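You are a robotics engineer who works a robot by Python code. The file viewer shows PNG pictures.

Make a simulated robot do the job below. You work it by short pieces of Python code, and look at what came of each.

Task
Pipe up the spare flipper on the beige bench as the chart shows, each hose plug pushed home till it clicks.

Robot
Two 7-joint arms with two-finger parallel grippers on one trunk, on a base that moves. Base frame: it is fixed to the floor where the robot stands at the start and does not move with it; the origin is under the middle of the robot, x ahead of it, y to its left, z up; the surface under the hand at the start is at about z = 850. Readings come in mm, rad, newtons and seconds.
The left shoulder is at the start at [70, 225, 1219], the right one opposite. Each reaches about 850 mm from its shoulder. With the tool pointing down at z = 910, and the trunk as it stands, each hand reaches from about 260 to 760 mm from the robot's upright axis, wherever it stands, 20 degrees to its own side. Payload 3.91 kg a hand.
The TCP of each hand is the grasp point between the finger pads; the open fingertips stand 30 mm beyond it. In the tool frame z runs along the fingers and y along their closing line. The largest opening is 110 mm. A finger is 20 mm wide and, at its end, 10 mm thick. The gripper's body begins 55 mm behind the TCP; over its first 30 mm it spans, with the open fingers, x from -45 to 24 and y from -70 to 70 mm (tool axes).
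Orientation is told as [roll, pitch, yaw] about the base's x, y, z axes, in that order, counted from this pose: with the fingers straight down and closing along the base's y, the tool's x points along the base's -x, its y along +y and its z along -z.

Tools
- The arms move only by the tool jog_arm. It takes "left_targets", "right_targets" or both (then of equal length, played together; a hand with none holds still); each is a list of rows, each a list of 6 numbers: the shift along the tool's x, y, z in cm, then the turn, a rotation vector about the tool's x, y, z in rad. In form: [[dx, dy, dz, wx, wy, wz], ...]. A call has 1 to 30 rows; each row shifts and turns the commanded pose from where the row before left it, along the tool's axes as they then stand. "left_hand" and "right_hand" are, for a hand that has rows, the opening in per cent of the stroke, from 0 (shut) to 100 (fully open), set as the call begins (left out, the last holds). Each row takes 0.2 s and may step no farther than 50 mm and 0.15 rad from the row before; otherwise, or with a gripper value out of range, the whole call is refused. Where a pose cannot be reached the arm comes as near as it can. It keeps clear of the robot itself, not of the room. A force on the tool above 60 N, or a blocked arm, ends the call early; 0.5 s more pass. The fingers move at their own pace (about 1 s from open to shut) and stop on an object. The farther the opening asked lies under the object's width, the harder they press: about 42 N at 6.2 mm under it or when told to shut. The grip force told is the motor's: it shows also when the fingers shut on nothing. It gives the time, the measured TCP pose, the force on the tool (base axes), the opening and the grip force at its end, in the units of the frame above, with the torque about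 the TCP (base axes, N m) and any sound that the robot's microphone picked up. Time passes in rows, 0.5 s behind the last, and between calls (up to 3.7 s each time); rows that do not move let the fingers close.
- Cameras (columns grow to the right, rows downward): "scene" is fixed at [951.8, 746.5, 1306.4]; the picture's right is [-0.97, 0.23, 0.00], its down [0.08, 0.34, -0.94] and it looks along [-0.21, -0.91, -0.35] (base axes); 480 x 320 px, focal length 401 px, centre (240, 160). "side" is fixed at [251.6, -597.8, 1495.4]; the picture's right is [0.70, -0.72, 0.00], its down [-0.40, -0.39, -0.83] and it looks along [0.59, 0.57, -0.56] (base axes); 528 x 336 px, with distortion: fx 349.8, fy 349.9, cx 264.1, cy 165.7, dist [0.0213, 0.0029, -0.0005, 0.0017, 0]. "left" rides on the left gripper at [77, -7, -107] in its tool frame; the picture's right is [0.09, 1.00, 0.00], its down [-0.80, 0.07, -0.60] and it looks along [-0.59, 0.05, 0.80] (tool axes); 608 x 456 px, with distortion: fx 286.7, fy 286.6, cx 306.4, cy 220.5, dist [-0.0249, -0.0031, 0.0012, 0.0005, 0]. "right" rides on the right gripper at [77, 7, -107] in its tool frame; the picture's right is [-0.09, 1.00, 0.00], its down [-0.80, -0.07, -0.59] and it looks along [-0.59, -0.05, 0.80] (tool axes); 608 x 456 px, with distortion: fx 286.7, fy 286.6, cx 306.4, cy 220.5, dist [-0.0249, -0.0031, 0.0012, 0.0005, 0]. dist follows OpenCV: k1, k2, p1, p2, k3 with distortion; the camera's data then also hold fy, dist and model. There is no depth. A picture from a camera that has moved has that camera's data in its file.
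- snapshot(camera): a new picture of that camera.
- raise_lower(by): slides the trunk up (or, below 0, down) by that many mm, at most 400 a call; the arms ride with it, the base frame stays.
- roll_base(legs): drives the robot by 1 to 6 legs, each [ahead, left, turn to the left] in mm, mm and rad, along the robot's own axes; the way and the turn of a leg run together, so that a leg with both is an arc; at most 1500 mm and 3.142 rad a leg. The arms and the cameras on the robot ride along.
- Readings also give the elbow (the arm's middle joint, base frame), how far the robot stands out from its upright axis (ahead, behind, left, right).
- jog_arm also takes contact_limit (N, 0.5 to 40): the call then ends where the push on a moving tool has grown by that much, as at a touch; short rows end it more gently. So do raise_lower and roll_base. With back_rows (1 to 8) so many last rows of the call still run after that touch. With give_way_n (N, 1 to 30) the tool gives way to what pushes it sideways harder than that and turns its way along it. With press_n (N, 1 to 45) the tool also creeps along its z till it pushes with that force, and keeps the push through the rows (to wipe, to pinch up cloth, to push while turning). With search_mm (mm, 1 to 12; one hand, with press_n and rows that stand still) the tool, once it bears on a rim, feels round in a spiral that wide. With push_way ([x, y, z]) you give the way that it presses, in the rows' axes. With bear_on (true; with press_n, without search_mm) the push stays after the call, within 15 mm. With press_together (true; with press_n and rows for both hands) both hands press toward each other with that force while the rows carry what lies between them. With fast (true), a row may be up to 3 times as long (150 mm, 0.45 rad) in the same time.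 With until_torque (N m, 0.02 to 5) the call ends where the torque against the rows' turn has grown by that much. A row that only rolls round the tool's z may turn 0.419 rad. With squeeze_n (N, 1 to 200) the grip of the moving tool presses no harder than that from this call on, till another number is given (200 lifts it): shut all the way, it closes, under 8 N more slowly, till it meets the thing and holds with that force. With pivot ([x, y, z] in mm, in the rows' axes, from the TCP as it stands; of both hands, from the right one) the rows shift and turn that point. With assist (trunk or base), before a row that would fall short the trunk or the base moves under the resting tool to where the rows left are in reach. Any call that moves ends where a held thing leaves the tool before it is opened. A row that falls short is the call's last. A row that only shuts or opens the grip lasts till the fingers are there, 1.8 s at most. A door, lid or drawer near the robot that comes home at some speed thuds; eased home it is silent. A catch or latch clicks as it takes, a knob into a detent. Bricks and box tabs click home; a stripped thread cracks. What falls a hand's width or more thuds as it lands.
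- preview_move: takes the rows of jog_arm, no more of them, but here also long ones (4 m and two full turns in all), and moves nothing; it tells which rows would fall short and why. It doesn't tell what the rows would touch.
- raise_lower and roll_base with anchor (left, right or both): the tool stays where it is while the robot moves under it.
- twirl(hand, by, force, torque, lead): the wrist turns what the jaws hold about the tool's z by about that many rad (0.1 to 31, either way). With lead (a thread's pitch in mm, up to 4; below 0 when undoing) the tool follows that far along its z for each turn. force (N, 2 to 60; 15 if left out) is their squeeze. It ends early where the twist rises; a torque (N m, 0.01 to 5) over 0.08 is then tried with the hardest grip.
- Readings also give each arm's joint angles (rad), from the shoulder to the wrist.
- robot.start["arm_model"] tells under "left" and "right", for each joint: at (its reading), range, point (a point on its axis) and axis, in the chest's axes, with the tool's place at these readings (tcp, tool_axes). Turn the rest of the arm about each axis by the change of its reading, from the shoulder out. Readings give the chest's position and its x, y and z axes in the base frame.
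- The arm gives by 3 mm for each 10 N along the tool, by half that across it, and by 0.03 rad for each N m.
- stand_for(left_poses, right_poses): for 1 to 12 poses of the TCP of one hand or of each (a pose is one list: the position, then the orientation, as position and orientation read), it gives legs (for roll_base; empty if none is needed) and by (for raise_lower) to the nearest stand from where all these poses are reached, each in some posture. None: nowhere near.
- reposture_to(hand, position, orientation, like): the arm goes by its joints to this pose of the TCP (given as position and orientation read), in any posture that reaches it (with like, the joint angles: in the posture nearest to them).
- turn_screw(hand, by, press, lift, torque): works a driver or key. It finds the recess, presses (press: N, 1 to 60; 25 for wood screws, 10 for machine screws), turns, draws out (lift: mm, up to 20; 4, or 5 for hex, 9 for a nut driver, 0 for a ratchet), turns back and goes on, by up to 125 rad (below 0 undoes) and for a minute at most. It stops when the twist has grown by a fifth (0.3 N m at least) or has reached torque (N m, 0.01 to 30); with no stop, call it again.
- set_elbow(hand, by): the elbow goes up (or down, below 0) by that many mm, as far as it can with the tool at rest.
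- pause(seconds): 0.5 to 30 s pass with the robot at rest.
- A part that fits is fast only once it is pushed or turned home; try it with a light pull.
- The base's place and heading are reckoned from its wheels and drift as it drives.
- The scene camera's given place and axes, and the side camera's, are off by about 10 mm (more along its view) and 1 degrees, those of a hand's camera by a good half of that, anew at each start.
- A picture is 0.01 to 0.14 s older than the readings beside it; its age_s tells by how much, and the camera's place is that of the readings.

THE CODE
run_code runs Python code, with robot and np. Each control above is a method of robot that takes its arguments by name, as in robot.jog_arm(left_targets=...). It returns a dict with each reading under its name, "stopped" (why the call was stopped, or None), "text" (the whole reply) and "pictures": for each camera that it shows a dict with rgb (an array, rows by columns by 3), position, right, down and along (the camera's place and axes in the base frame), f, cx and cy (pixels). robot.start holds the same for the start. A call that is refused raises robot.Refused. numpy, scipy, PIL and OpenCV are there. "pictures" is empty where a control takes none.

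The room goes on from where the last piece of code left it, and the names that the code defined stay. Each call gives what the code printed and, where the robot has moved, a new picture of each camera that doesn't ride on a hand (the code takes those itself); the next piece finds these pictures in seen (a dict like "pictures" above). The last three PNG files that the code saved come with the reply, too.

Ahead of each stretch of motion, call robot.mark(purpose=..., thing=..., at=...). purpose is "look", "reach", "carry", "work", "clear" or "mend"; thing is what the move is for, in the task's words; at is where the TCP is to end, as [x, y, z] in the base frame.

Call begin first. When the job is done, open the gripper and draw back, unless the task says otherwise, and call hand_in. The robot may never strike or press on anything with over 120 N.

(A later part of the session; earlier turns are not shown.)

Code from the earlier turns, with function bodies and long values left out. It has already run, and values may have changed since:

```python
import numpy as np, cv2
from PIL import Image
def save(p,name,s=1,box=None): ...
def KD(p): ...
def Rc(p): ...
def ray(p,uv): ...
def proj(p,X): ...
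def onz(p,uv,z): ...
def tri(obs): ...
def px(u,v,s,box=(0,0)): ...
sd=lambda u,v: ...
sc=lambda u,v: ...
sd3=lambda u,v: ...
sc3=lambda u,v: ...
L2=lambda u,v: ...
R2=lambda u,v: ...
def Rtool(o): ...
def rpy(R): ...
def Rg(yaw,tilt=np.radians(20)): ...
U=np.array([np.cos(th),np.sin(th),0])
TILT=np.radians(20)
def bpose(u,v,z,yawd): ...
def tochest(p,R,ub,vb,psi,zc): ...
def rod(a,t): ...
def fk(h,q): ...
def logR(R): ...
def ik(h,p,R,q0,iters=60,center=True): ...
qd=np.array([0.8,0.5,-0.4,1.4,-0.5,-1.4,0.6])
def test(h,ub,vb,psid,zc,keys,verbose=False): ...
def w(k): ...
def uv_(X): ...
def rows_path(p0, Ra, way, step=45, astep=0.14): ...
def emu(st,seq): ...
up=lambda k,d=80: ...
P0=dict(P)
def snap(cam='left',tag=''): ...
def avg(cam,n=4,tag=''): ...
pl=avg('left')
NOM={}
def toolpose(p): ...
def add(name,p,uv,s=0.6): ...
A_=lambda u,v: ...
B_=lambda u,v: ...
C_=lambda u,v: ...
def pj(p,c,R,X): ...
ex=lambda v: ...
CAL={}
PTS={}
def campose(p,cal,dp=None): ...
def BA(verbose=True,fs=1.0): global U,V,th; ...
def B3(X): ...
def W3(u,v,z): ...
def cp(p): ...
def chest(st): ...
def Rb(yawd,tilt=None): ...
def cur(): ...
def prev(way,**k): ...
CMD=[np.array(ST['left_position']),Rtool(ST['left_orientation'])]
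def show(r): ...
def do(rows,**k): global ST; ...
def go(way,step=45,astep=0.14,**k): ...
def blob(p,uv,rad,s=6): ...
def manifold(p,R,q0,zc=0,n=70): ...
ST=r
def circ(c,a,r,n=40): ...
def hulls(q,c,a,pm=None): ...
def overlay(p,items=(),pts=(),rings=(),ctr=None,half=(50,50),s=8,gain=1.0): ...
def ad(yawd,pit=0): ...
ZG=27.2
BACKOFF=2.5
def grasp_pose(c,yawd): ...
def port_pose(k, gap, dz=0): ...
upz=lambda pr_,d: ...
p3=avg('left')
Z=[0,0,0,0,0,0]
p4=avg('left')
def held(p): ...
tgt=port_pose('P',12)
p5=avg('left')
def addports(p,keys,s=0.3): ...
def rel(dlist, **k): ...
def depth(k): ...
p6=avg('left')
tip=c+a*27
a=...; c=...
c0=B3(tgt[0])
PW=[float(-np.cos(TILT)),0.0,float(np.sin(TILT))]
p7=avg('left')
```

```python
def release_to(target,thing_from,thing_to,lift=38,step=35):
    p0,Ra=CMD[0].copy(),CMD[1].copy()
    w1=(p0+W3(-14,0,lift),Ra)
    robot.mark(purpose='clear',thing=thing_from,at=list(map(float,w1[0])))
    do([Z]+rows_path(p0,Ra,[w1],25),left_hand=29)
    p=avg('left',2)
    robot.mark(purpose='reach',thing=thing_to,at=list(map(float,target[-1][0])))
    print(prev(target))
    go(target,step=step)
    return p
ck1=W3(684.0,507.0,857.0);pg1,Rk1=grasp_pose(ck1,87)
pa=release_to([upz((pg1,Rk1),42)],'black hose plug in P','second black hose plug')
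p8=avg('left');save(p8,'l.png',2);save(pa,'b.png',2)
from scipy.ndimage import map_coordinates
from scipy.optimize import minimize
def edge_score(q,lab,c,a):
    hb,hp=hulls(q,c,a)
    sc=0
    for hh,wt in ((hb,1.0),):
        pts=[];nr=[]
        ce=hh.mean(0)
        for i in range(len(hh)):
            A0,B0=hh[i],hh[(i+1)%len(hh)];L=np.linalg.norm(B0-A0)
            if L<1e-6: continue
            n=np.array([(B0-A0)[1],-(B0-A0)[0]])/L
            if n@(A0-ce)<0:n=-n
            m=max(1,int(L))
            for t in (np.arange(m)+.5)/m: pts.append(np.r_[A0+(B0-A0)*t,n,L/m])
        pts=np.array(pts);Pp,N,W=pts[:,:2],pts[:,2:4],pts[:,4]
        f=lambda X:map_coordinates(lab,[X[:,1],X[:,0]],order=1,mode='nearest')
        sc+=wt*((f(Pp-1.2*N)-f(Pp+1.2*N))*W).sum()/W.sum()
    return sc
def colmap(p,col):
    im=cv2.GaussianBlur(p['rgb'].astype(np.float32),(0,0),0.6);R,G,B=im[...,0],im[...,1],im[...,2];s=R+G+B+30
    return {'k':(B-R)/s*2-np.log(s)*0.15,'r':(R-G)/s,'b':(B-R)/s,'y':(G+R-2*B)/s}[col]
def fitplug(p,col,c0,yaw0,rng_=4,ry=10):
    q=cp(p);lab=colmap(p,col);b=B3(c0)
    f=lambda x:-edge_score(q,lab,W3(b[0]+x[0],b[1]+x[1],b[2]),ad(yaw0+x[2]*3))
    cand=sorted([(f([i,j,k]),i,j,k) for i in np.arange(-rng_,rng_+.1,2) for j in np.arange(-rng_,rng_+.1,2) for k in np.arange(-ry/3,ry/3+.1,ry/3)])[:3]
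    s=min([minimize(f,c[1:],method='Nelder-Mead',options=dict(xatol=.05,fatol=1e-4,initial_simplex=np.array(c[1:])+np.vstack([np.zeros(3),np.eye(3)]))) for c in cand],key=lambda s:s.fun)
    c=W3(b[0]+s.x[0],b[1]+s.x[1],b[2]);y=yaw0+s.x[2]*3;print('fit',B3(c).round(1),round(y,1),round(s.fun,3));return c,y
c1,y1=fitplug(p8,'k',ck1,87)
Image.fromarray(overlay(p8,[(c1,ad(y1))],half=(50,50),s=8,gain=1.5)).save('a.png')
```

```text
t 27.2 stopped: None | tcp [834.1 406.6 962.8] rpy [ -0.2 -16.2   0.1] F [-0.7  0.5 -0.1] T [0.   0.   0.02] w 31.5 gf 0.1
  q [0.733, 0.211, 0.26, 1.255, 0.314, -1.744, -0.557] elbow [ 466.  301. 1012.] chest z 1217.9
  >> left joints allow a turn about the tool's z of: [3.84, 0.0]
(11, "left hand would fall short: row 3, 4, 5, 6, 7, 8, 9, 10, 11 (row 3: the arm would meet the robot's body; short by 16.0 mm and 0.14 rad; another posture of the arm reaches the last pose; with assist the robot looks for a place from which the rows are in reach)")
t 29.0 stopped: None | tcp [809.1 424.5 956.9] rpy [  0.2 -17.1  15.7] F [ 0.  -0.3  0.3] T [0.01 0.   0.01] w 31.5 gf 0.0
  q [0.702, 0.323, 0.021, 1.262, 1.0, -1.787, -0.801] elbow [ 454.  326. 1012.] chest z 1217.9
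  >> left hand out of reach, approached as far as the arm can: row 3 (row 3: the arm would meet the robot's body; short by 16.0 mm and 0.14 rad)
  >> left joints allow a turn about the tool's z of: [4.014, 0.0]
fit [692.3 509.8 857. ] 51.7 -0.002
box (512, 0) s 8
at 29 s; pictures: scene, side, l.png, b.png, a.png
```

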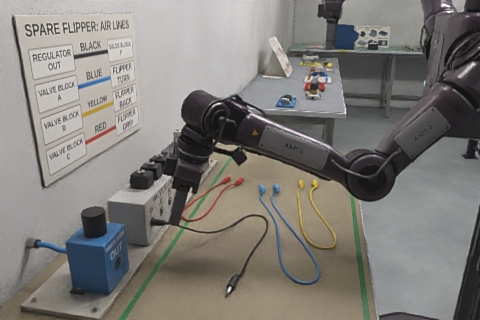

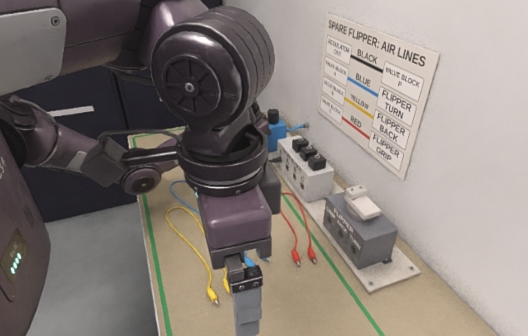

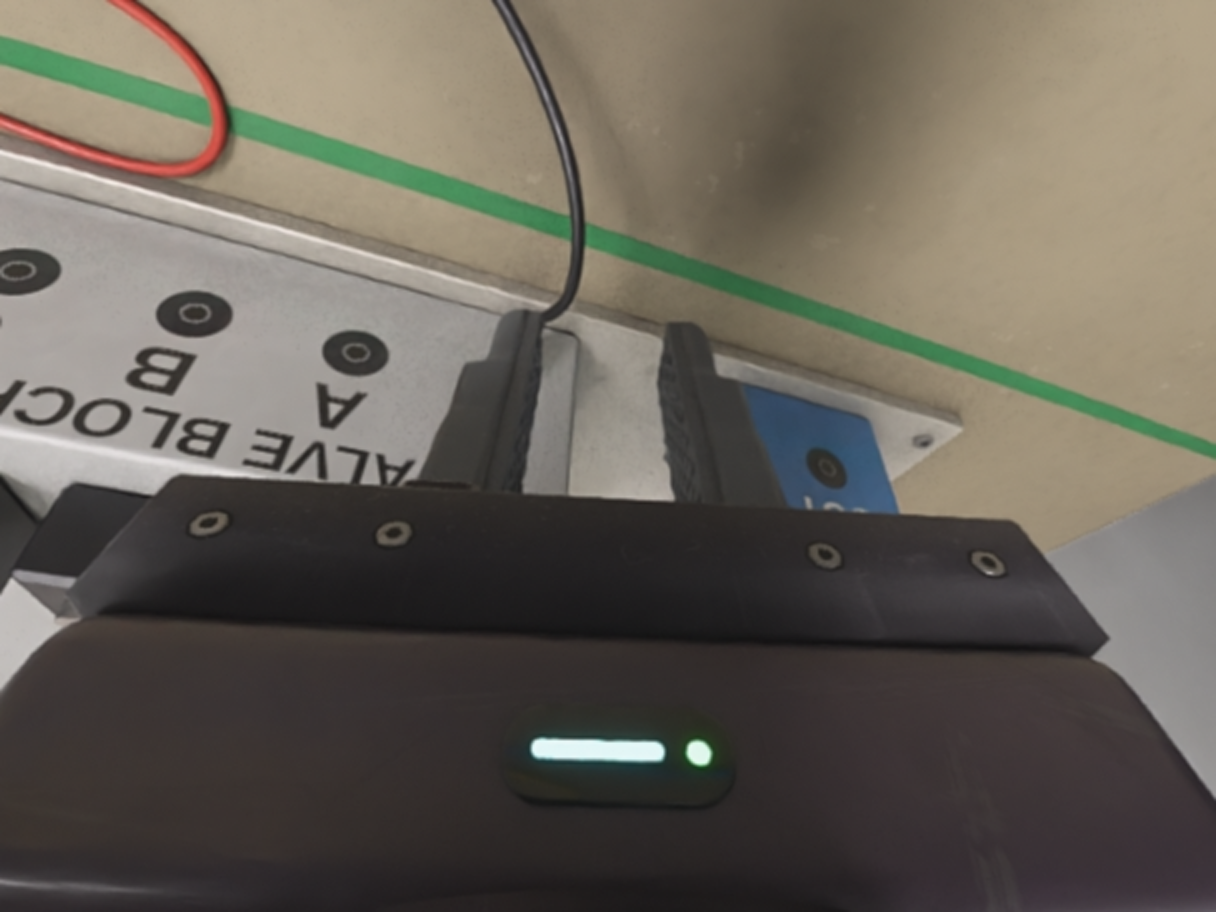

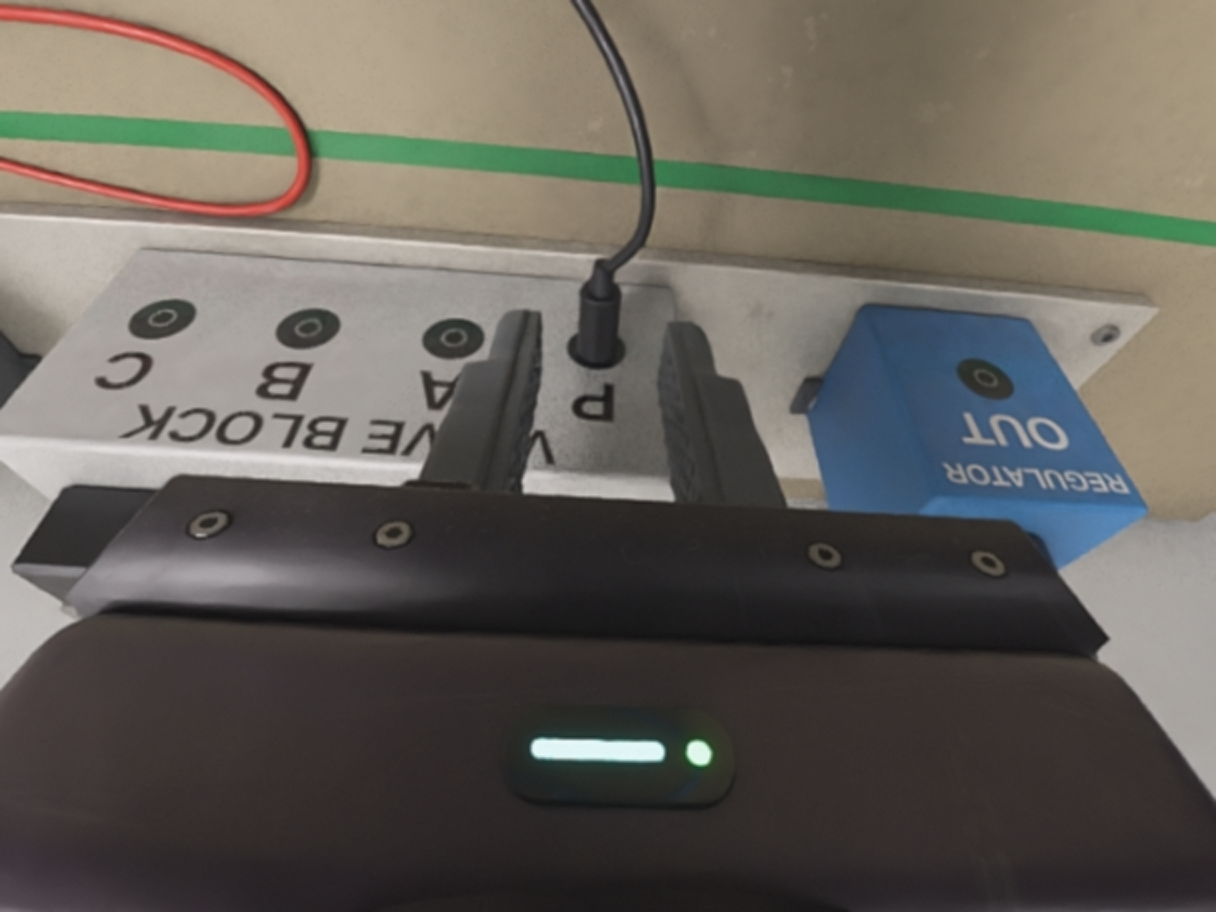

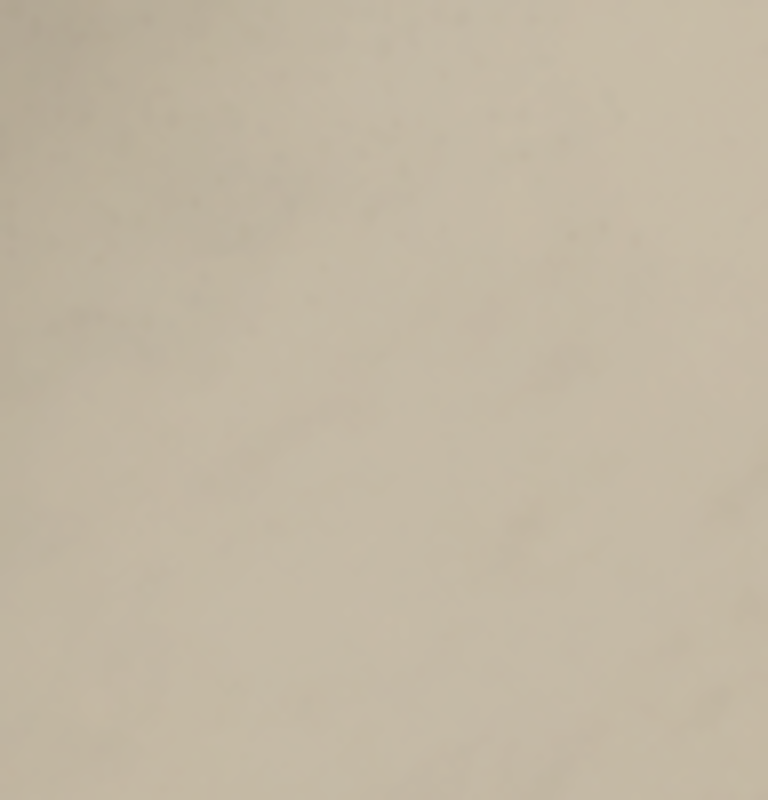

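```python
def simjoint(target,seed,cen=True):
    cpos,CA=chest(ST);q0=np.array(ST['left_joint angles'])
    q1,ep,mg,el=ik('left',CA@(target[0]-cpos),CA@target[1],seed,100,cen);print(q1,round(ep,1),mg)
    for s in np.linspace(0,1,9):
        t_,R_,Ps,As=fk('left',q0+(q1-q0)*s);print(round(s,2),B3(CA.T@t_+cpos).round(0),B3(CA.T@R_[:,2]).round(2),B3(CA.T@Ps[3]+cpos).round(0),B3(CA.T@(t_+R_@[77,0,-107])+cpos).round(0))
    return q1
pre1=upz((pg1,Rk1),40)
q1=simjoint(pre1,[0.3,0.45,0.25,1.6,-0.1,-1.9,1.3])
```

```text
[ 0.272  0.448  0.248  1.641  0.047 -1.918  1.195] 0.0 [1.424 0.85  2.317 0.873 1.419 0.089 1.807]
0.0 [806. 424. 959.] [ 0.29  0.08 -0.95] [ 455.  328. 1014.] [ 705.  395. 1038.]
0.12 [794. 432. 951.] [ 0.26  0.09 -0.96] [ 444.  334. 1005.] [ 700.  391. 1033.]
0.25 [781. 441. 944.] [ 0.22  0.11 -0.97] [431. 340. 996.] [ 695.  388. 1028.]
0.38 [767. 450. 937.] [ 0.19  0.13 -0.97] [419. 346. 989.] [ 691.  385. 1024.]
0.5 [752. 459. 932.] [ 0.15  0.16 -0.97] [405. 352. 982.] [ 688.  383. 1019.]
0.62 [735. 468. 928.] [ 0.12  0.2  -0.97] [392. 358. 977.] [ 685.  381. 1014.]
0.75 [719. 477. 925.] [ 0.08  0.24 -0.97] [378. 364. 972.] [ 683.  382. 1009.]
0.88 [701. 486. 923.] [ 0.05  0.29 -0.96] [365. 370. 968.] [ 680.  383. 1003.]
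1.0 [683. 495. 923.] [ 0.02  0.34 -0.94] [351. 376. 965.] [678. 386. 997.]
at 29 s; pictures: none, as the robot has not moved
```

```python
def repo(target,like):
    global ST
    r=robot.reposture_to(hand='left',position=list(map(float,target[0])),orientation=list(map(float,rpy(target[1]))),like=list(map(float,like)));ST=r;show(r)
    CMD[0],CMD[1]=target[0].copy(),target[1].copy()
def go(way,step=45,astep=0.14,**k):
    rows=rows_path(CMD[0],CMD[1],way,step,astep)
    t=robot.preview_move(left_targets=rows)['text']
    if 'every row is in reach' not in t: raise RuntimeError(t)
    return do(rows,**k)
pre1=upz((pg1,Rk1),35)
robot.mark(purpose='reach',thing='second black hose plug',at=list(map(float,pg1)))
repo(pre1,[0.27,0.43,0.27,1.63,-0.1,-1.91,1.3])
p8=avg('left');save(p8,'l.png',2)
c1,y1=fitplug(p8,'k',ck1,87)
Image.fromarray(overlay(p8,[(c1,ad(y1))],half=(50,50),s=8,gain=1.5)).save('a.png')
```

```text
t 32.1 stopped: None | tcp [682.9 496.  917.8] rpy [  0.2 -20.2  86.8] F [ 0.3 -0.4  0. ] T [ 0.   -0.03  0.03] w 31.5 gf 0.0
  q [0.26, 0.433, 0.271, 1.649, -0.002, -1.909, 1.225] elbow [348. 372. 963.] chest z 1218.1
fit [682.2 509.2 857. ] 85.9 -0.096
box (253, 89) s 8
at 32 s; pictures: scene, side, l.png, a.png
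```

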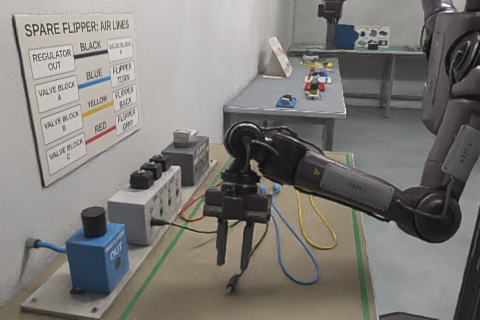

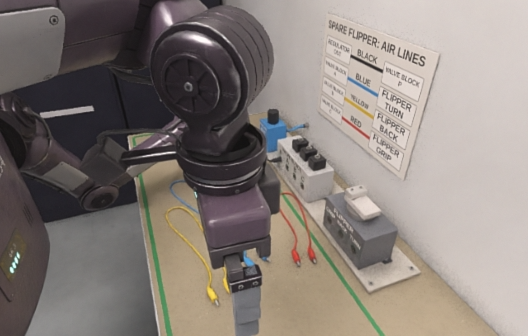

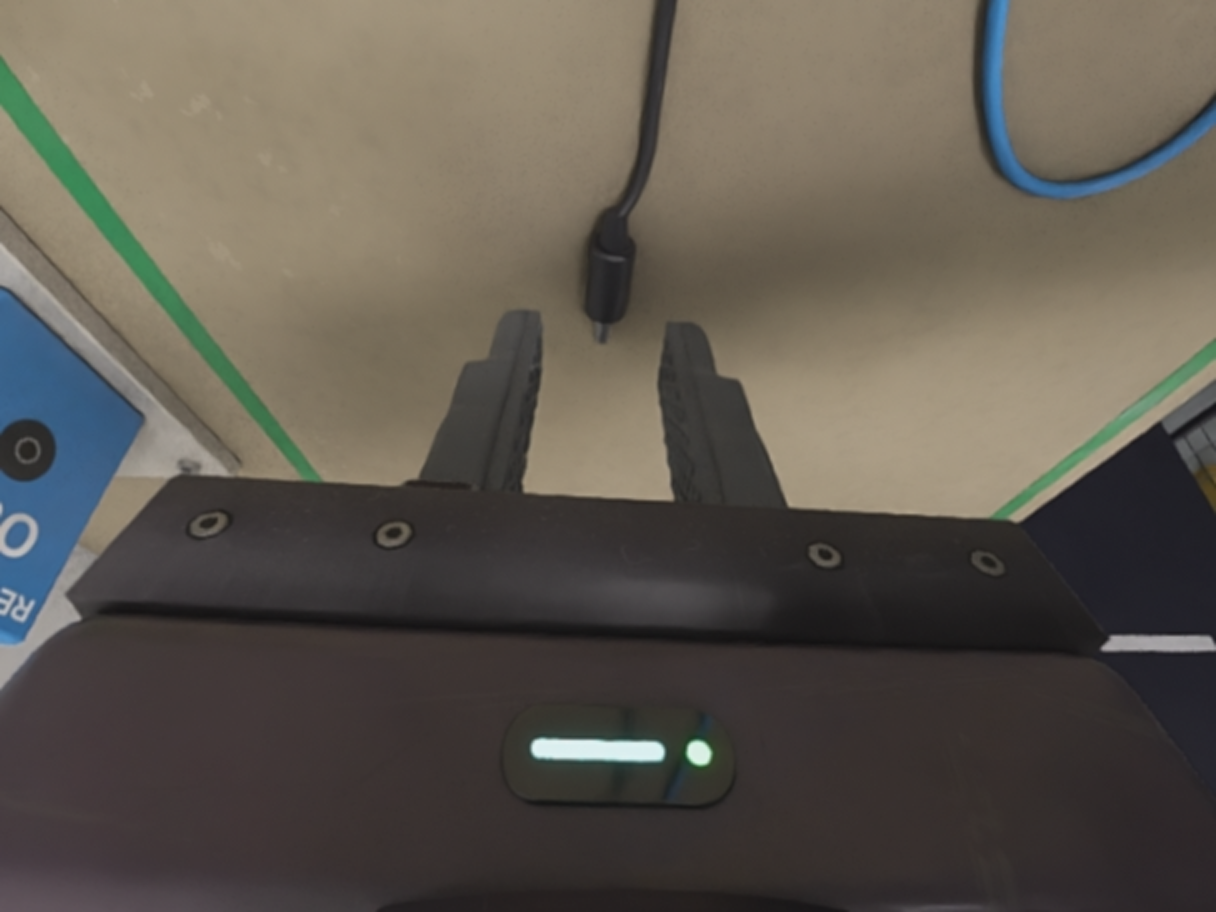

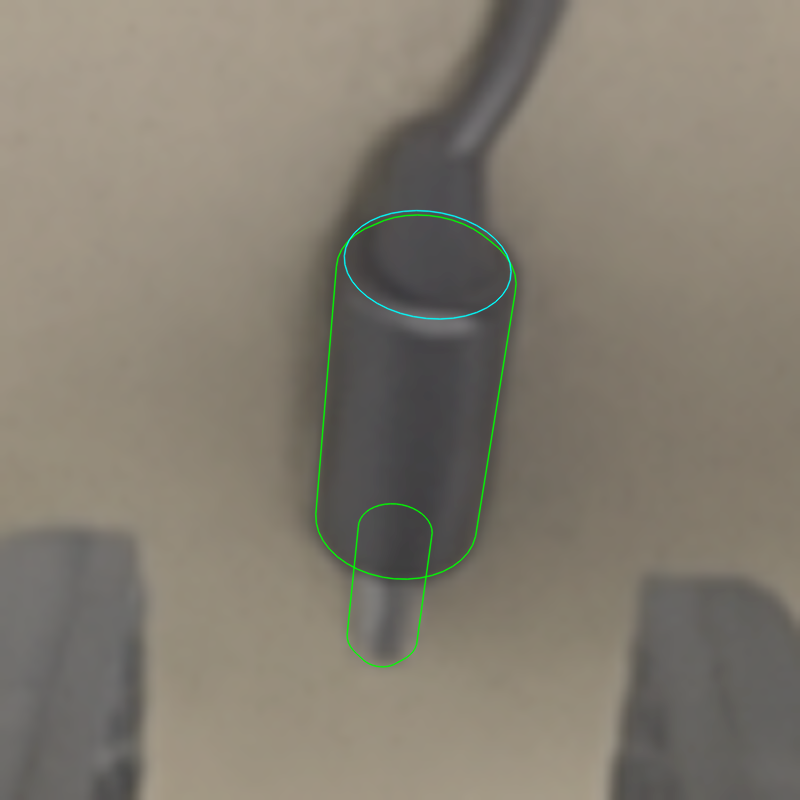

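```python
DZ=1.4
def pick(c,y,name):
    g=grasp_pose(c,y)
    robot.mark(purpose='reach',thing=name,at=list(map(float,g[0])))
    go([upz(g,16),upz(g,5),g],step=18)
    assert np.linalg.norm(ST['left_contact_force'])<5
    do([Z],left_hand=0)
    assert 11<ST['left_width']<14.5
    return g
def carry(g,k,name,vias=(),lift=30,step=32):
    t=port_pose(k,6.5,DZ)
    robot.mark(purpose='carry',thing=name,at=list(map(float,t[0])))
    way=[upz(g,lift),*vias,port_pose(k,28,DZ+3),port_pose(k,14,DZ),t]
    go(way,step=step)
    p=avg('left');return p
g=pick(c1,y1,'second black hose plug')
p9=carry(g,'OUT','black hose plug to regulator OUT')
save(p9,'l.png',2)
Image.fromarray(overlay(p9,[held(p9)],rings=[PTS['OUT']],ctr=(300,200),half=(50,50),s=10,gain=1.5)).save('a.png')
```

```text
t 33.4 stopped: None | tcp [680.7 497.1 881.9] rpy [  0.2 -20.   85.8] F [ 0.9 -0.   0. ] T [ 0.   -0.01  0.01] w 31.5 gf 0.1
  q [0.213, 0.417, 0.269, 1.611, 0.007, -1.824, 1.222] elbow [335. 368. 957.] chest z 1218.1
  >> left joints allow a turn about the tool's z of: [0.873, -2.618]
t 34.3 stopped: None | tcp [680.8 497.5 881.7] rpy [  0.2 -20.   85.9] F [ 0.4 -0.2 -0.5] T [-0.    0.01  0.01] w 12.3 gf 41.7
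  q [0.211, 0.415, 0.271, 1.613, 0.007, -1.82, 1.222] elbow [335. 368. 957.] chest z 1218.1
  >> left joints allow a turn about the tool's z of: [0.873, -2.618]
t 38.3 stopped: None | tcp [832.5 550.8 926.3] rpy [ -0.2 -20.1   0.3] F [-0.1  0.3 -0.4] T [0. 0. 0.] w 12.6 gf 42.0
  q [0.826, 0.464, 0.588, 0.862, -0.649, -1.471, -0.003] elbow [ 469.  376. 1052.] chest z 1216.5
  >> left joints allow a turn about the tool's z of: [3.84, -6.109]
box (250, 150) s 10
at 38 s; pictures: scene, side, l.png, a.png
```

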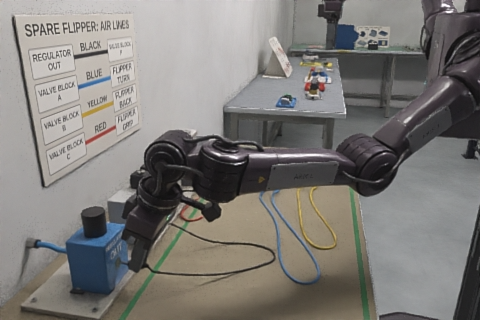

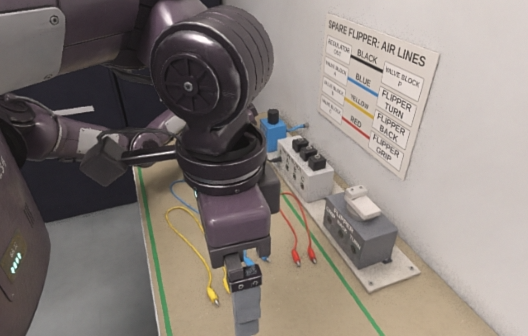

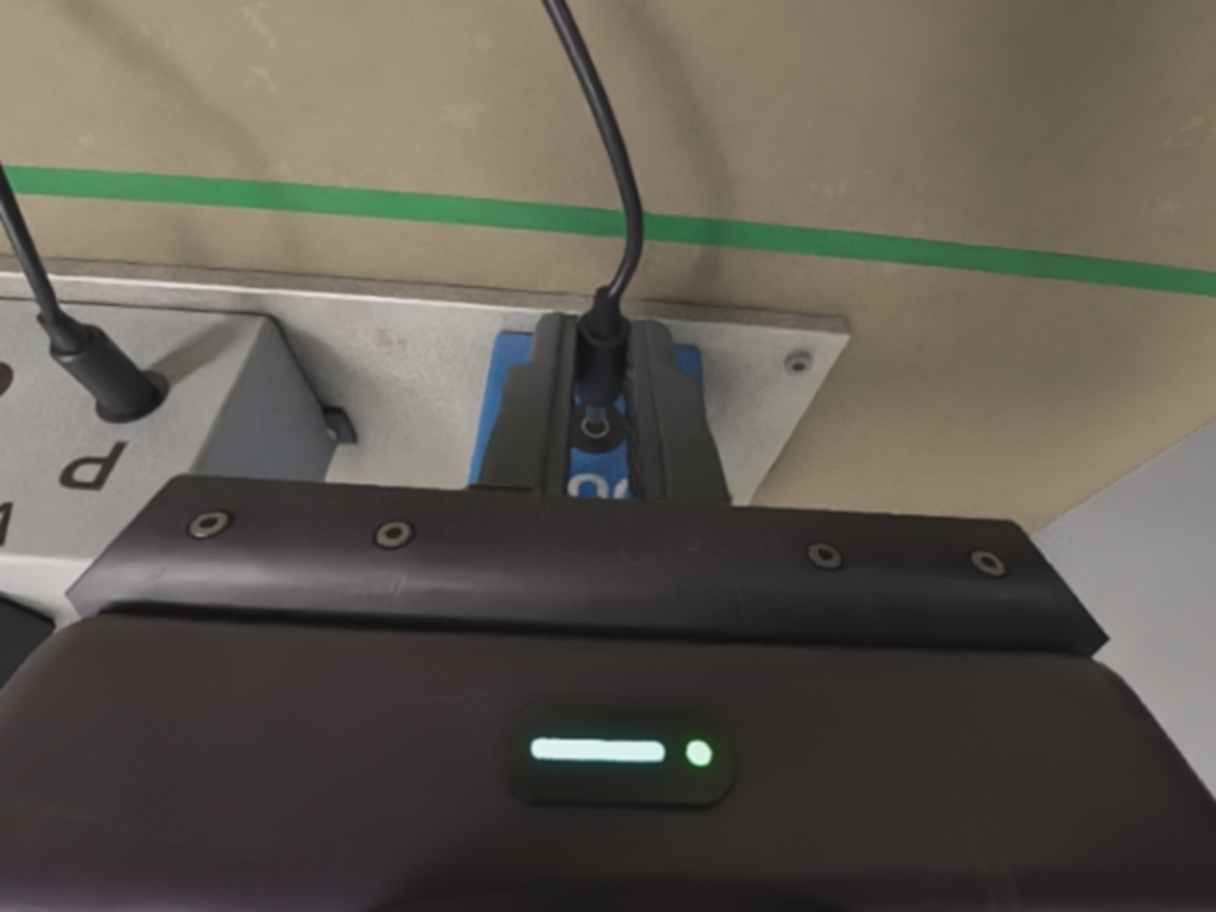

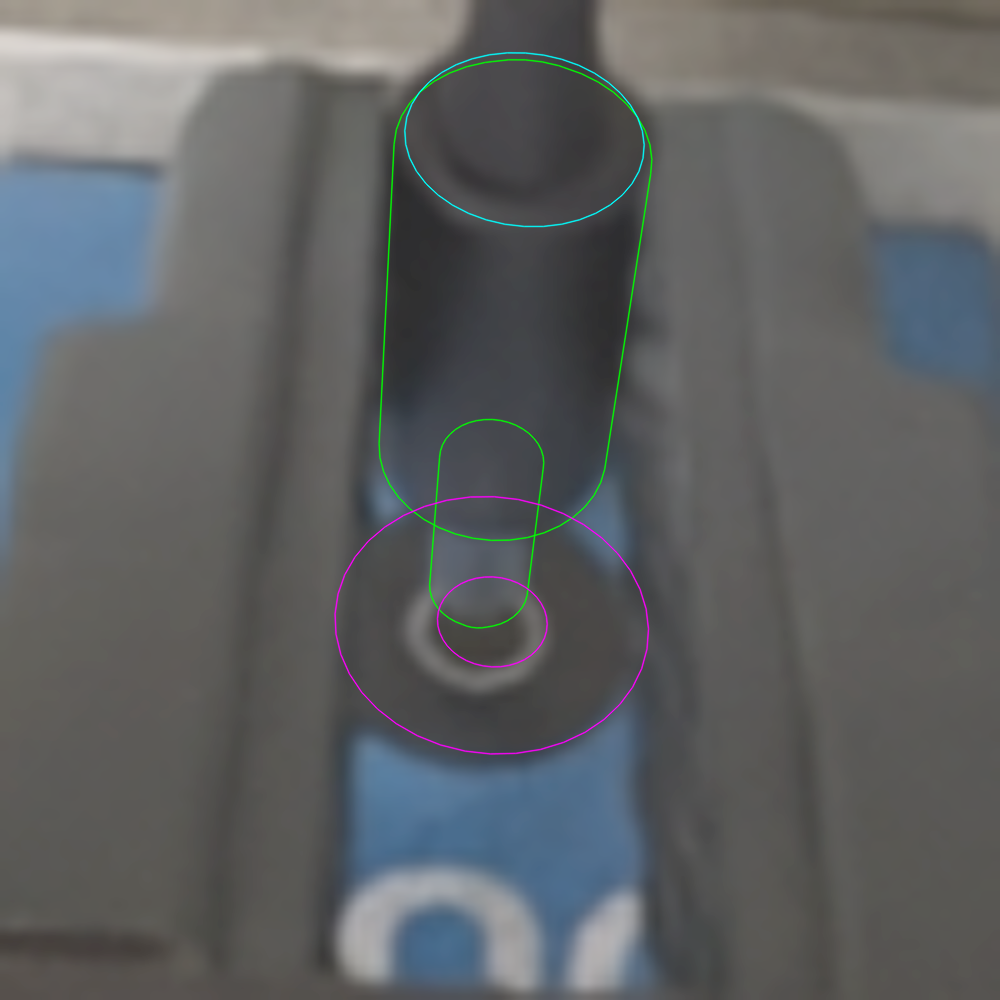

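```python
def miss(p,k,uv,du=-2.2):
    q=cp(p);o,d=ray(q,uv);u0=PTS[k]@U+du
    H=o+d*(u0-o@U)/(d@U);c,a=held(p);tip=c+27*a;gap=(u0-tip@U)/(a@U)
    e=B3(H-(tip+a*gap));print('gap',round(gap,1),'miss v,z',e[1:].round(2),'axis',B3(a).round(3));return gap,e
miss(p5,'P',px(461,724,10,(250,150)));miss(p6,'P',px(443,628,10,(250,150)))
gap,e=miss(p9,'OUT',px(478,634,10,(250,150)))
```

```text
gap 11.5 miss v,z [-0.29  1.63] axis [ 1.     0.002 -0.005]
gap 0.2 miss v,z [-2.    2.08] axis [ 1.     0.003 -0.011]
gap 3.4 miss v,z [0.28 0.1 ] axis [1.    0.003 0.001]
at 38 s; pictures: none, as the robot has not moved
```

```python
def press(k,name,f=20):
    robot.mark(purpose='work',thing=name,at=list(map(float,port_pose(k,-12,DZ)[0])))
    r=do([Z]*3,press_n=f,search_mm=4,push_way=PW);print('depth',depth(k));return r
r=press('OUT','black hose plug into regulator OUT')
p10=avg('left')
Image.fromarray(overlay(p10,[held(p10)],rings=[PTS['OUT']],ctr=(300,200),half=(50,50),s=8,gain=1.5)).save('a.png')
```

```text
t 42.6 stopped: stopped in row 3 (left hand): it sank and bears again, or is held from two sides; the commanded pose is now the measured one | tcp [850.1 549.9 927.7] rpy [ -0.5 -15.8  -0.1] F [-8.1 -1.1  1.5] T [-0.03  0.09 -0.06] w 12.7 gf 41.8
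  q [0.986, 0.534, 0.429, 0.602, -0.529, -1.429, -0.066] elbow [ 483.  391. 1091.] chest z 1218.3
  >> left joints allow a turn about the tool's z of: [3.316, -4.363]
  >> the left tool went since the first touch: [7.5, -3.0, 2.3]
  >> stopped in row 3 (left hand): it sank and bears again, or is held from two sides; the commanded pose is now the measured one
depth [10.7 -2.2  0.9]
box (250, 150) s 8
at 43 s; pictures: scene, side, a.png
```

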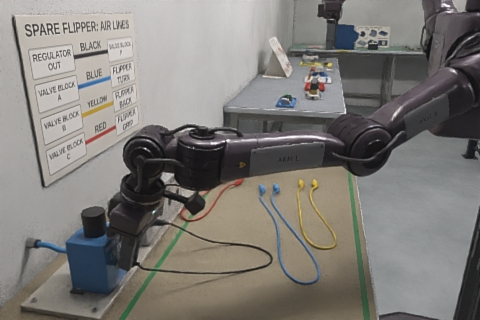

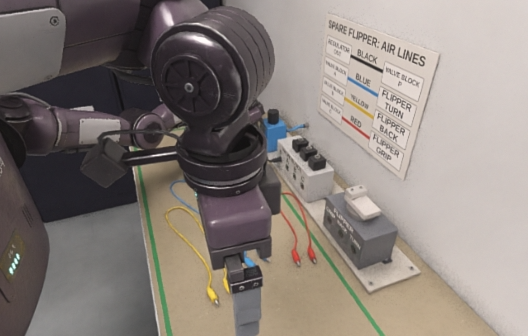

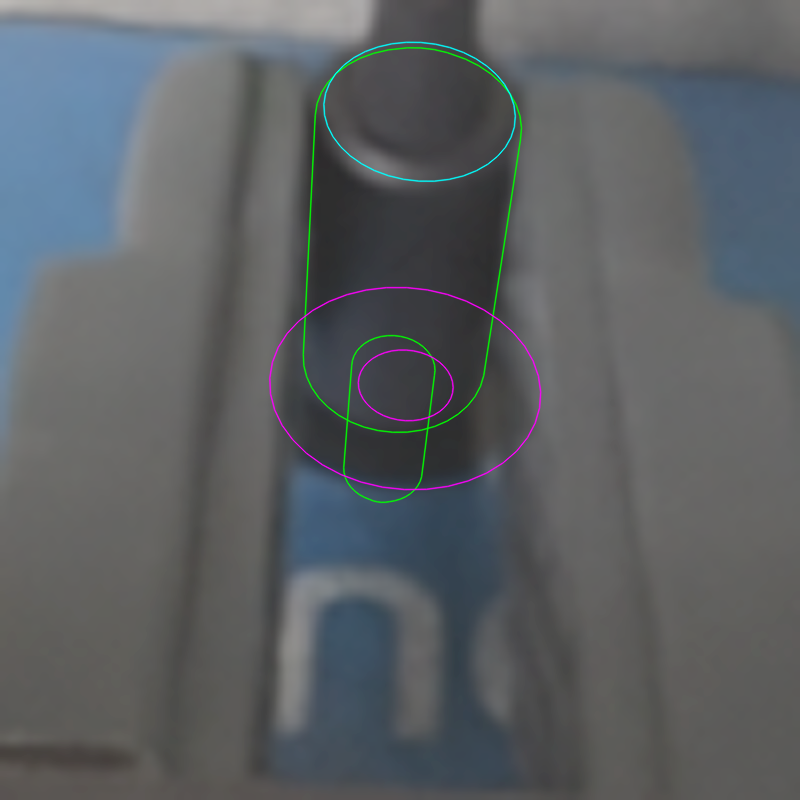

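```python
def level_push(adv,tilt_d,n=8,lim=22,hold=0):
    p0,Ra=CMD[0].copy(),CMD[1].copy()
    piv_t=np.array([0,0,ZG])+(BACKOFF+13)*np.array(PW)
    piv=p0+Ra@piv_t;R1=Rb(0,np.radians(tilt_d));rv=logR(R1@Ra.T);way=[]
    for i in range(1,n+1):
        s=i/n;R=ex(rv*min(1,s*1.6))@Ra;way.append((piv+U*adv*s-R@piv_t,R))
    r=do(rows_path(p0,Ra,way)+[Z]*hold,contact_limit=lim);return r
r=level_push(6.5,21);print(depth('OUT'))
```

```text
t 44.5 stopped: None | tcp [851.6 550.3 924.9] rpy [  0.1 -20.5   0. ] F [-14.4  -4.2   2.4] T [-0.14  0.32 -0.16] w 12.7 gf 41.7
  q [0.915, 0.511, 0.476, 0.693, -0.562, -1.375, -0.044] elbow [ 474.  383. 1073.] chest z 1217.7
  >> left joints allow a turn about the tool's z of: [3.491, -4.712]
  >> heard: snap
[14.5 -1.3  1.2]
at 45 s; pictures: scene, side
```

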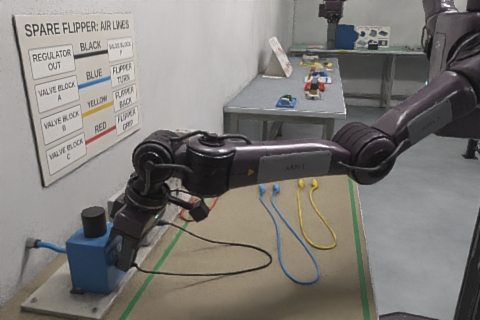

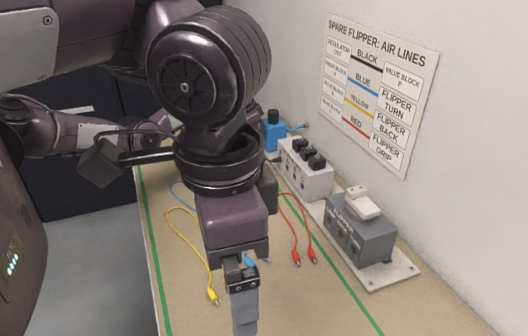

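```python
def pull(k,name,extra=5.0):
    F=B3(ST['left_contact_force'])[0];d=(extra-F)/3.3;n=max(3,int(np.ceil(d/1.5)))
    robot.mark(purpose='work',thing=name+', light pull',at=list(map(float,cur()[0]-1*U)))
    d0=depth(k);r=rel([(-d/n,0,0)]*n+[(0,0,0)]*2);print('depth',d0,'->',depth(k));return r
r=pull('OUT','black hose plug in regulator OUT',4)
```

```text
t 45.8 stopped: None | tcp [851.4 550.1 924.7] rpy [  0.2 -20.9   0.2] F [-2.5 -1.3 -0.2] T [-0.02  0.16 -0.07] w 12.7 gf 42.2
  q [0.89, 0.501, 0.501, 0.74, -0.581, -1.388, -0.03] elbow [ 476.  384. 1067.] chest z 1218.0
  >> left joints allow a turn about the tool's z of: [3.665, -4.887]
depth [14.5 -1.3  1.2] -> [14.4 -1.3  1.3]
at 46 s; pictures: scene, side
```

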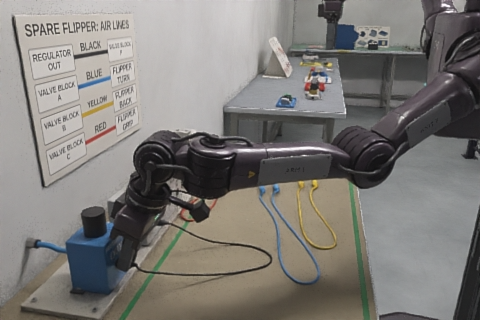

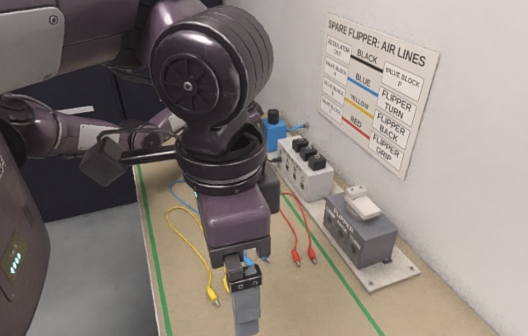

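```python
r=rel([(-1.05,0,0)]*3+[(0,0,0)]*2);print(depth('OUT'))
cr2=PTS['r2'].copy();cr2[2]=857;yr2=-98
Image.fromarray(overlay(pl,[(cr2,ad(yr2))],half=(40,30),s=10)).save('a.png')
cr2,yr2=fitplug(pl,'r',cr2,yr2)
gr2=grasp_pose(cr2,yr2)
for st_ in [(0,)]:
    cpos,CA=chest(ST)
    for nm,t in {'r2':gr2,'r2pre':upz(gr2,40),'C':port_pose('C',0),'GRIP':port_pose('GRIP',0)}.items():
        for seed in (qd,[1.6,.3,-2,1,-1,.5,.7]):
            q1,ep,mg,el=ik('left',CA@(t[0]-cpos),CA@t[1],seed,100);print(nm,q1,round(ep,1),mg.min().round(2),B3(CA.T@el+cpos).round(0))
w1=(CMD[0]+W3(-14,0,38),CMD[1])
for name,way in {'direct':[w1,(W3(790,480,965),Rb(-10)),upz(gr2,60),upz(gr2,40),gr2]}.items():
    rows=rows_path(CMD[0],CMD[1],way);print(name,len(rows),robot.preview_move(left_targets=rows)['text'])
```

```text
t 46.9 stopped: None | tcp [851.1 551.7 924.8] rpy [  0.1 -21.5   0.3] F [ 5.1  1.8 -1.5] T [ 0.03 -0.05  0.02] w 12.7 gf 41.9
  q [0.871, 0.49, 0.515, 0.775, -0.593, -1.391, -0.019] elbow [ 473.  383. 1064.] chest z 1217.5
  >> left joints allow a turn about the tool's z of: [3.84, -5.934]
[14.3  0.3  1.8]
box (179, 129) s 10
fit [802.8  60.4 857. ] -98.3 -0.164
r2 [ 0.846 -0.245  0.443  0.871 -0.866 -1.76  -0.894] 0.0 0.16 [ 477.  169. 1036.]
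r2 [ 1.605  0.21  -2.083  0.827 -0.962  0.633  0.728] 0.0 0.48 [ 552.  273. 1217.]
r2pre [ 0.787 -0.297  0.272  1.089 -0.188 -1.859 -1.442] 0.0 0.1 [ 462.  152. 1027.]
r2pre [ 1.697  0.235 -2.098  0.899 -0.985  0.668  0.767] 0.0 0.47 [ 550.  281. 1244.]
C [ 0.6    0.047  0.16   1.375 -0.401 -1.63   0.308] 0.0 0.38 [438. 254. 981.]
C [ 1.665  0.679 -1.89   1.24  -1.071 -0.063  2.23 ] 0.0 0.4 [ 510.  405. 1233.]
GRIP [ 0.67  -0.038 -0.165  1.276 -0.369 -1.606  0.612] 0.0 0.36 [452. 221. 994.]
GRIP [ 1.638  0.322 -1.863  1.096 -1.132 -0.09   2.444] 0.0 0.33 [ 548.  305. 1230.]
direct 17 every row is in reach
at 47 s; pictures: scene, side, a.png
```

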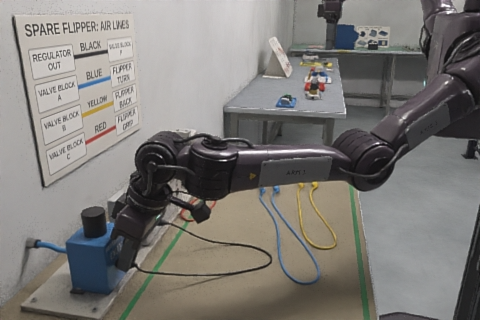

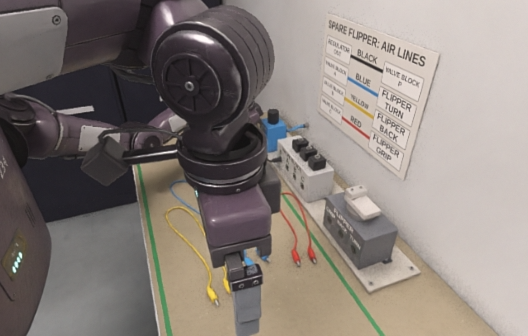

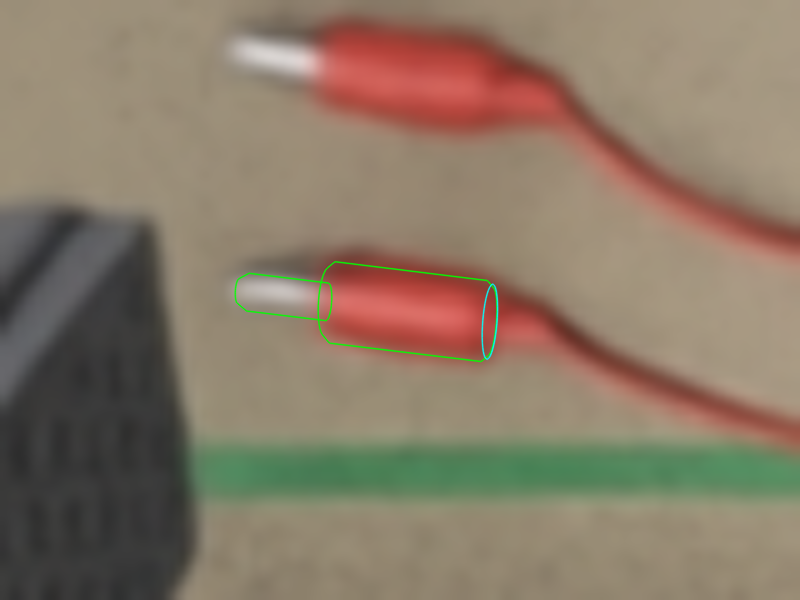

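```python
ps=avg('side');pc=avg('scene')
def drawbox(p,t,R,lo,hi,box,s,im=None,col=(0,255,0)):
    q=cp(p)
    if im is None:
        im=cv2.resize(p['rgb'][box[1]:box[3],box[0]:box[2]],None,fx=s,fy=s,interpolation=cv2.INTER_CUBIC);im=(255*(im/255.)**(1/1.6)).astype(np.uint8)
    C=np.array([[x,y,z] for x in (lo[0],hi[0]) for y in (lo[1],hi[1]) for z in (lo[2],hi[2])]);uv=(proj(q,C@R.T+t)-box[:2]+.5)*s-.5
    for i in range(8):
        for b in (1,2,4):
            if not i&b: cv2.line(im,tuple(map(int,uv[i])),tuple(map(int,uv[i|b])),col,1,cv2.LINE_AA)
    return im
Rr=Rtool(ST['right_orientation']);tr=np.array(ST['right_position'])
im=drawbox(ps,tr,Rr,(-45,-70,-85),(24,70,-55),np.array((150,120,330,336)),5);im=drawbox(ps,tr,Rr,(-10,-65,-30),(10,-55,30),np.array((150,120,330,336)),5,im,(255,0,0))
Image.fromarray(im).save('a.png')
im=drawbox(pc,*cur(),(-45,-70,-85),(24,70,-55),np.array((70,150,230,290)),6);Image.fromarray(im).save('b.png')
c_=NOM['left'][0]+CAL['left'][:3];Rm=ex(CAL['left'][3:]/300)@NOM['left'][1]
qq=dict(P0['left']);qq['position']=c_;qq['right'],qq['down'],qq['along']=Rm.T
for uv in [(177,476),(1015,521),(68,595),(1110,640),(75,615),(1095,655),(0,690),(1215,790)]:
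    o,d=ray(qq,px(*uv,2));print(uv,(o+d*(24-o[0])/d[0]).round(1),(o+d*(-55-o[2])/d[2]).round(1))
```

```text
(177, 476) [ 24.  -52.9 -55.6] [ 23.4 -53.5 -55. ]
(1015, 521) [ 24.   52.9 -55.6] [ 23.5  53.5 -55. ]
(68, 595) [ 24.  -53.1 -73.4] [ -1.3 -78.4 -55. ]
(1110, 640) [ 24.   52.9 -73.7] [ -1.8  84.2 -55. ]
(75, 615) [ 24.  -50.9 -75.6] [ -6.1 -79.6 -55. ]
(1095, 655) [ 24.   49.8 -75.6] [ -6.1  84.2 -55. ]
(0, 690) [ 24.  -51.9 -83.2] [ -29.8 -104.4  -55. ]
(1215, 790) [ 24.   51.9 -89. ] [-59.9 151.5 -55. ]
at 47 s; pictures: a.png, b.png
```

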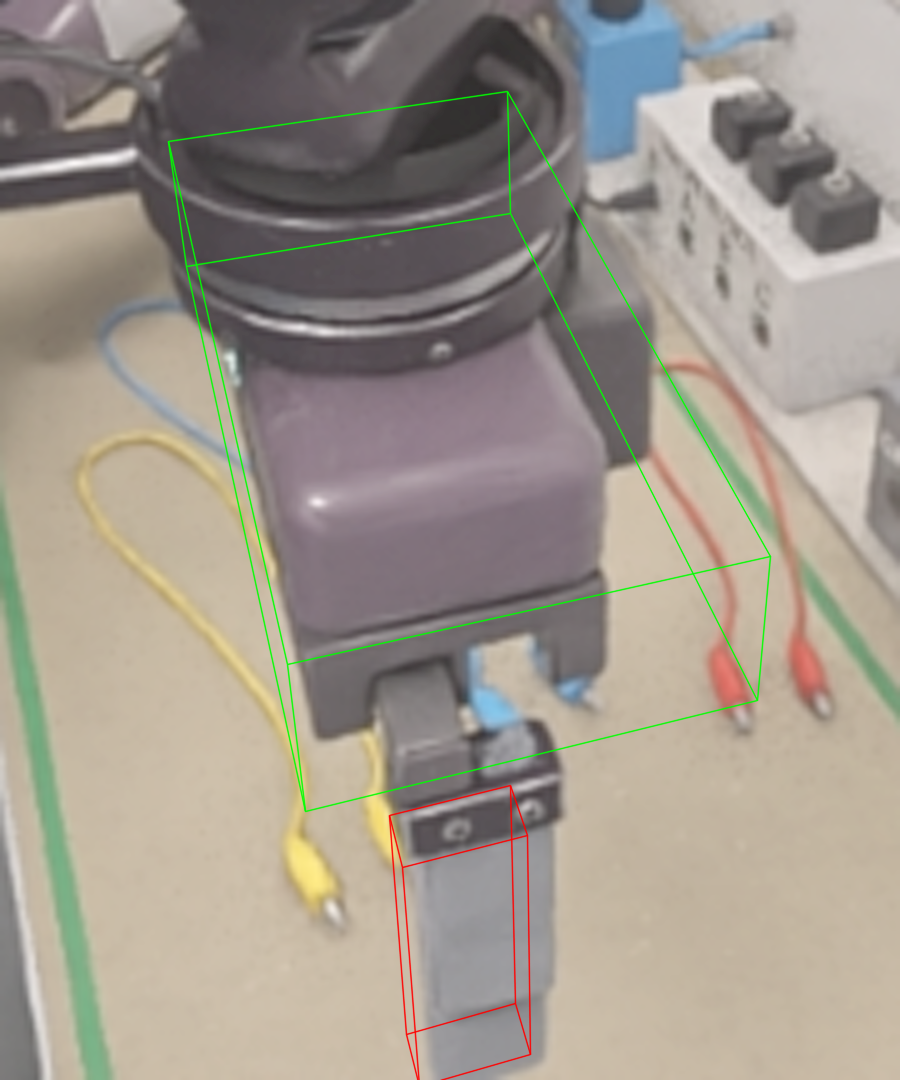

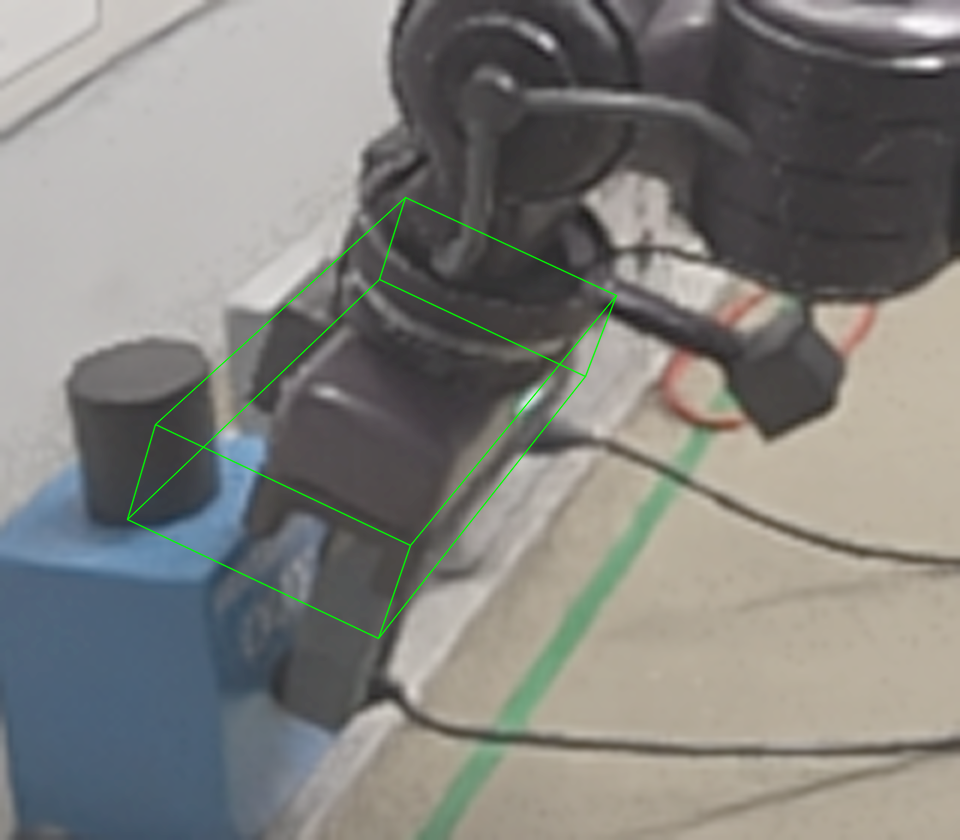

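```python
def release(name,lift=36):
    p0,Ra=CMD[0].copy(),CMD[1].copy();t,_=cur()
    w1=(t+W3(-16,0,lift),Rb(0))
    robot.mark(purpose='clear',thing=name,at=list(map(float,w1[0])))
    rows=[Z]+rows_path(p0,Ra,[w1],25)
    tx=robot.preview_move(left_targets=rows)['text'];assert 'every row' in tx,tx
    do(rows,left_hand=29);return avg('left',2)
pa=release('black hose plug in regulator OUT');save(pa,'b.png',2)
gr2=grasp_pose(cr2,-95)
robot.mark(purpose='reach',thing='red hose plug',at=list(map(float,gr2[0])))
r=go([(W3(795,470,965),Rb(-12)),(gr2[0]+W3(-3,40,65),Rb(-88)),upz(gr2,42)],step=42)
p11=avg('left');save(p11,'l.png',2)
c1,y1=fitplug(p11,'r',cr2,yr2)
Image.fromarray(overlay(p11,[(c1,ad(y1))],half=(50,50),s=8)).save('a.png')
```

```text
t 48.8 stopped: None | tcp [836.2 556.3 958.9] rpy [ -0.2 -20.2   0.2] F [-0.4  0.6  0. ] T [ 0.03 -0.01  0.  ] w 31.5 gf 0.1
  q [0.89, 0.476, 0.586, 0.857, -0.653, -1.529, -0.007] elbow [ 472.  380. 1068.] chest z 1216.9
  >> left joints allow a turn about the tool's z of: [3.84, -6.109]
t 54.7 stopped: None | tcp [808.1  72.3 925.1] rpy [  0.2 -19.8 -95.1] F [-0.6  0.1  0.6] T [ 0.04 -0.01  0.02] w 31.5 gf 0.1
  q [1.562, 0.265, -1.733, 0.796, -1.255, 0.401, 0.578] elbow [ 545.  284. 1213.] chest z 1219.2
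  >> left joints allow a turn about the tool's z of: [4.189, -2.618]
fit [802.1  58.6 857. ] -100.4 -0.143
box (244, 82) s 8
at 55 s; pictures: scene, side, b.png, l.png, a.png
```

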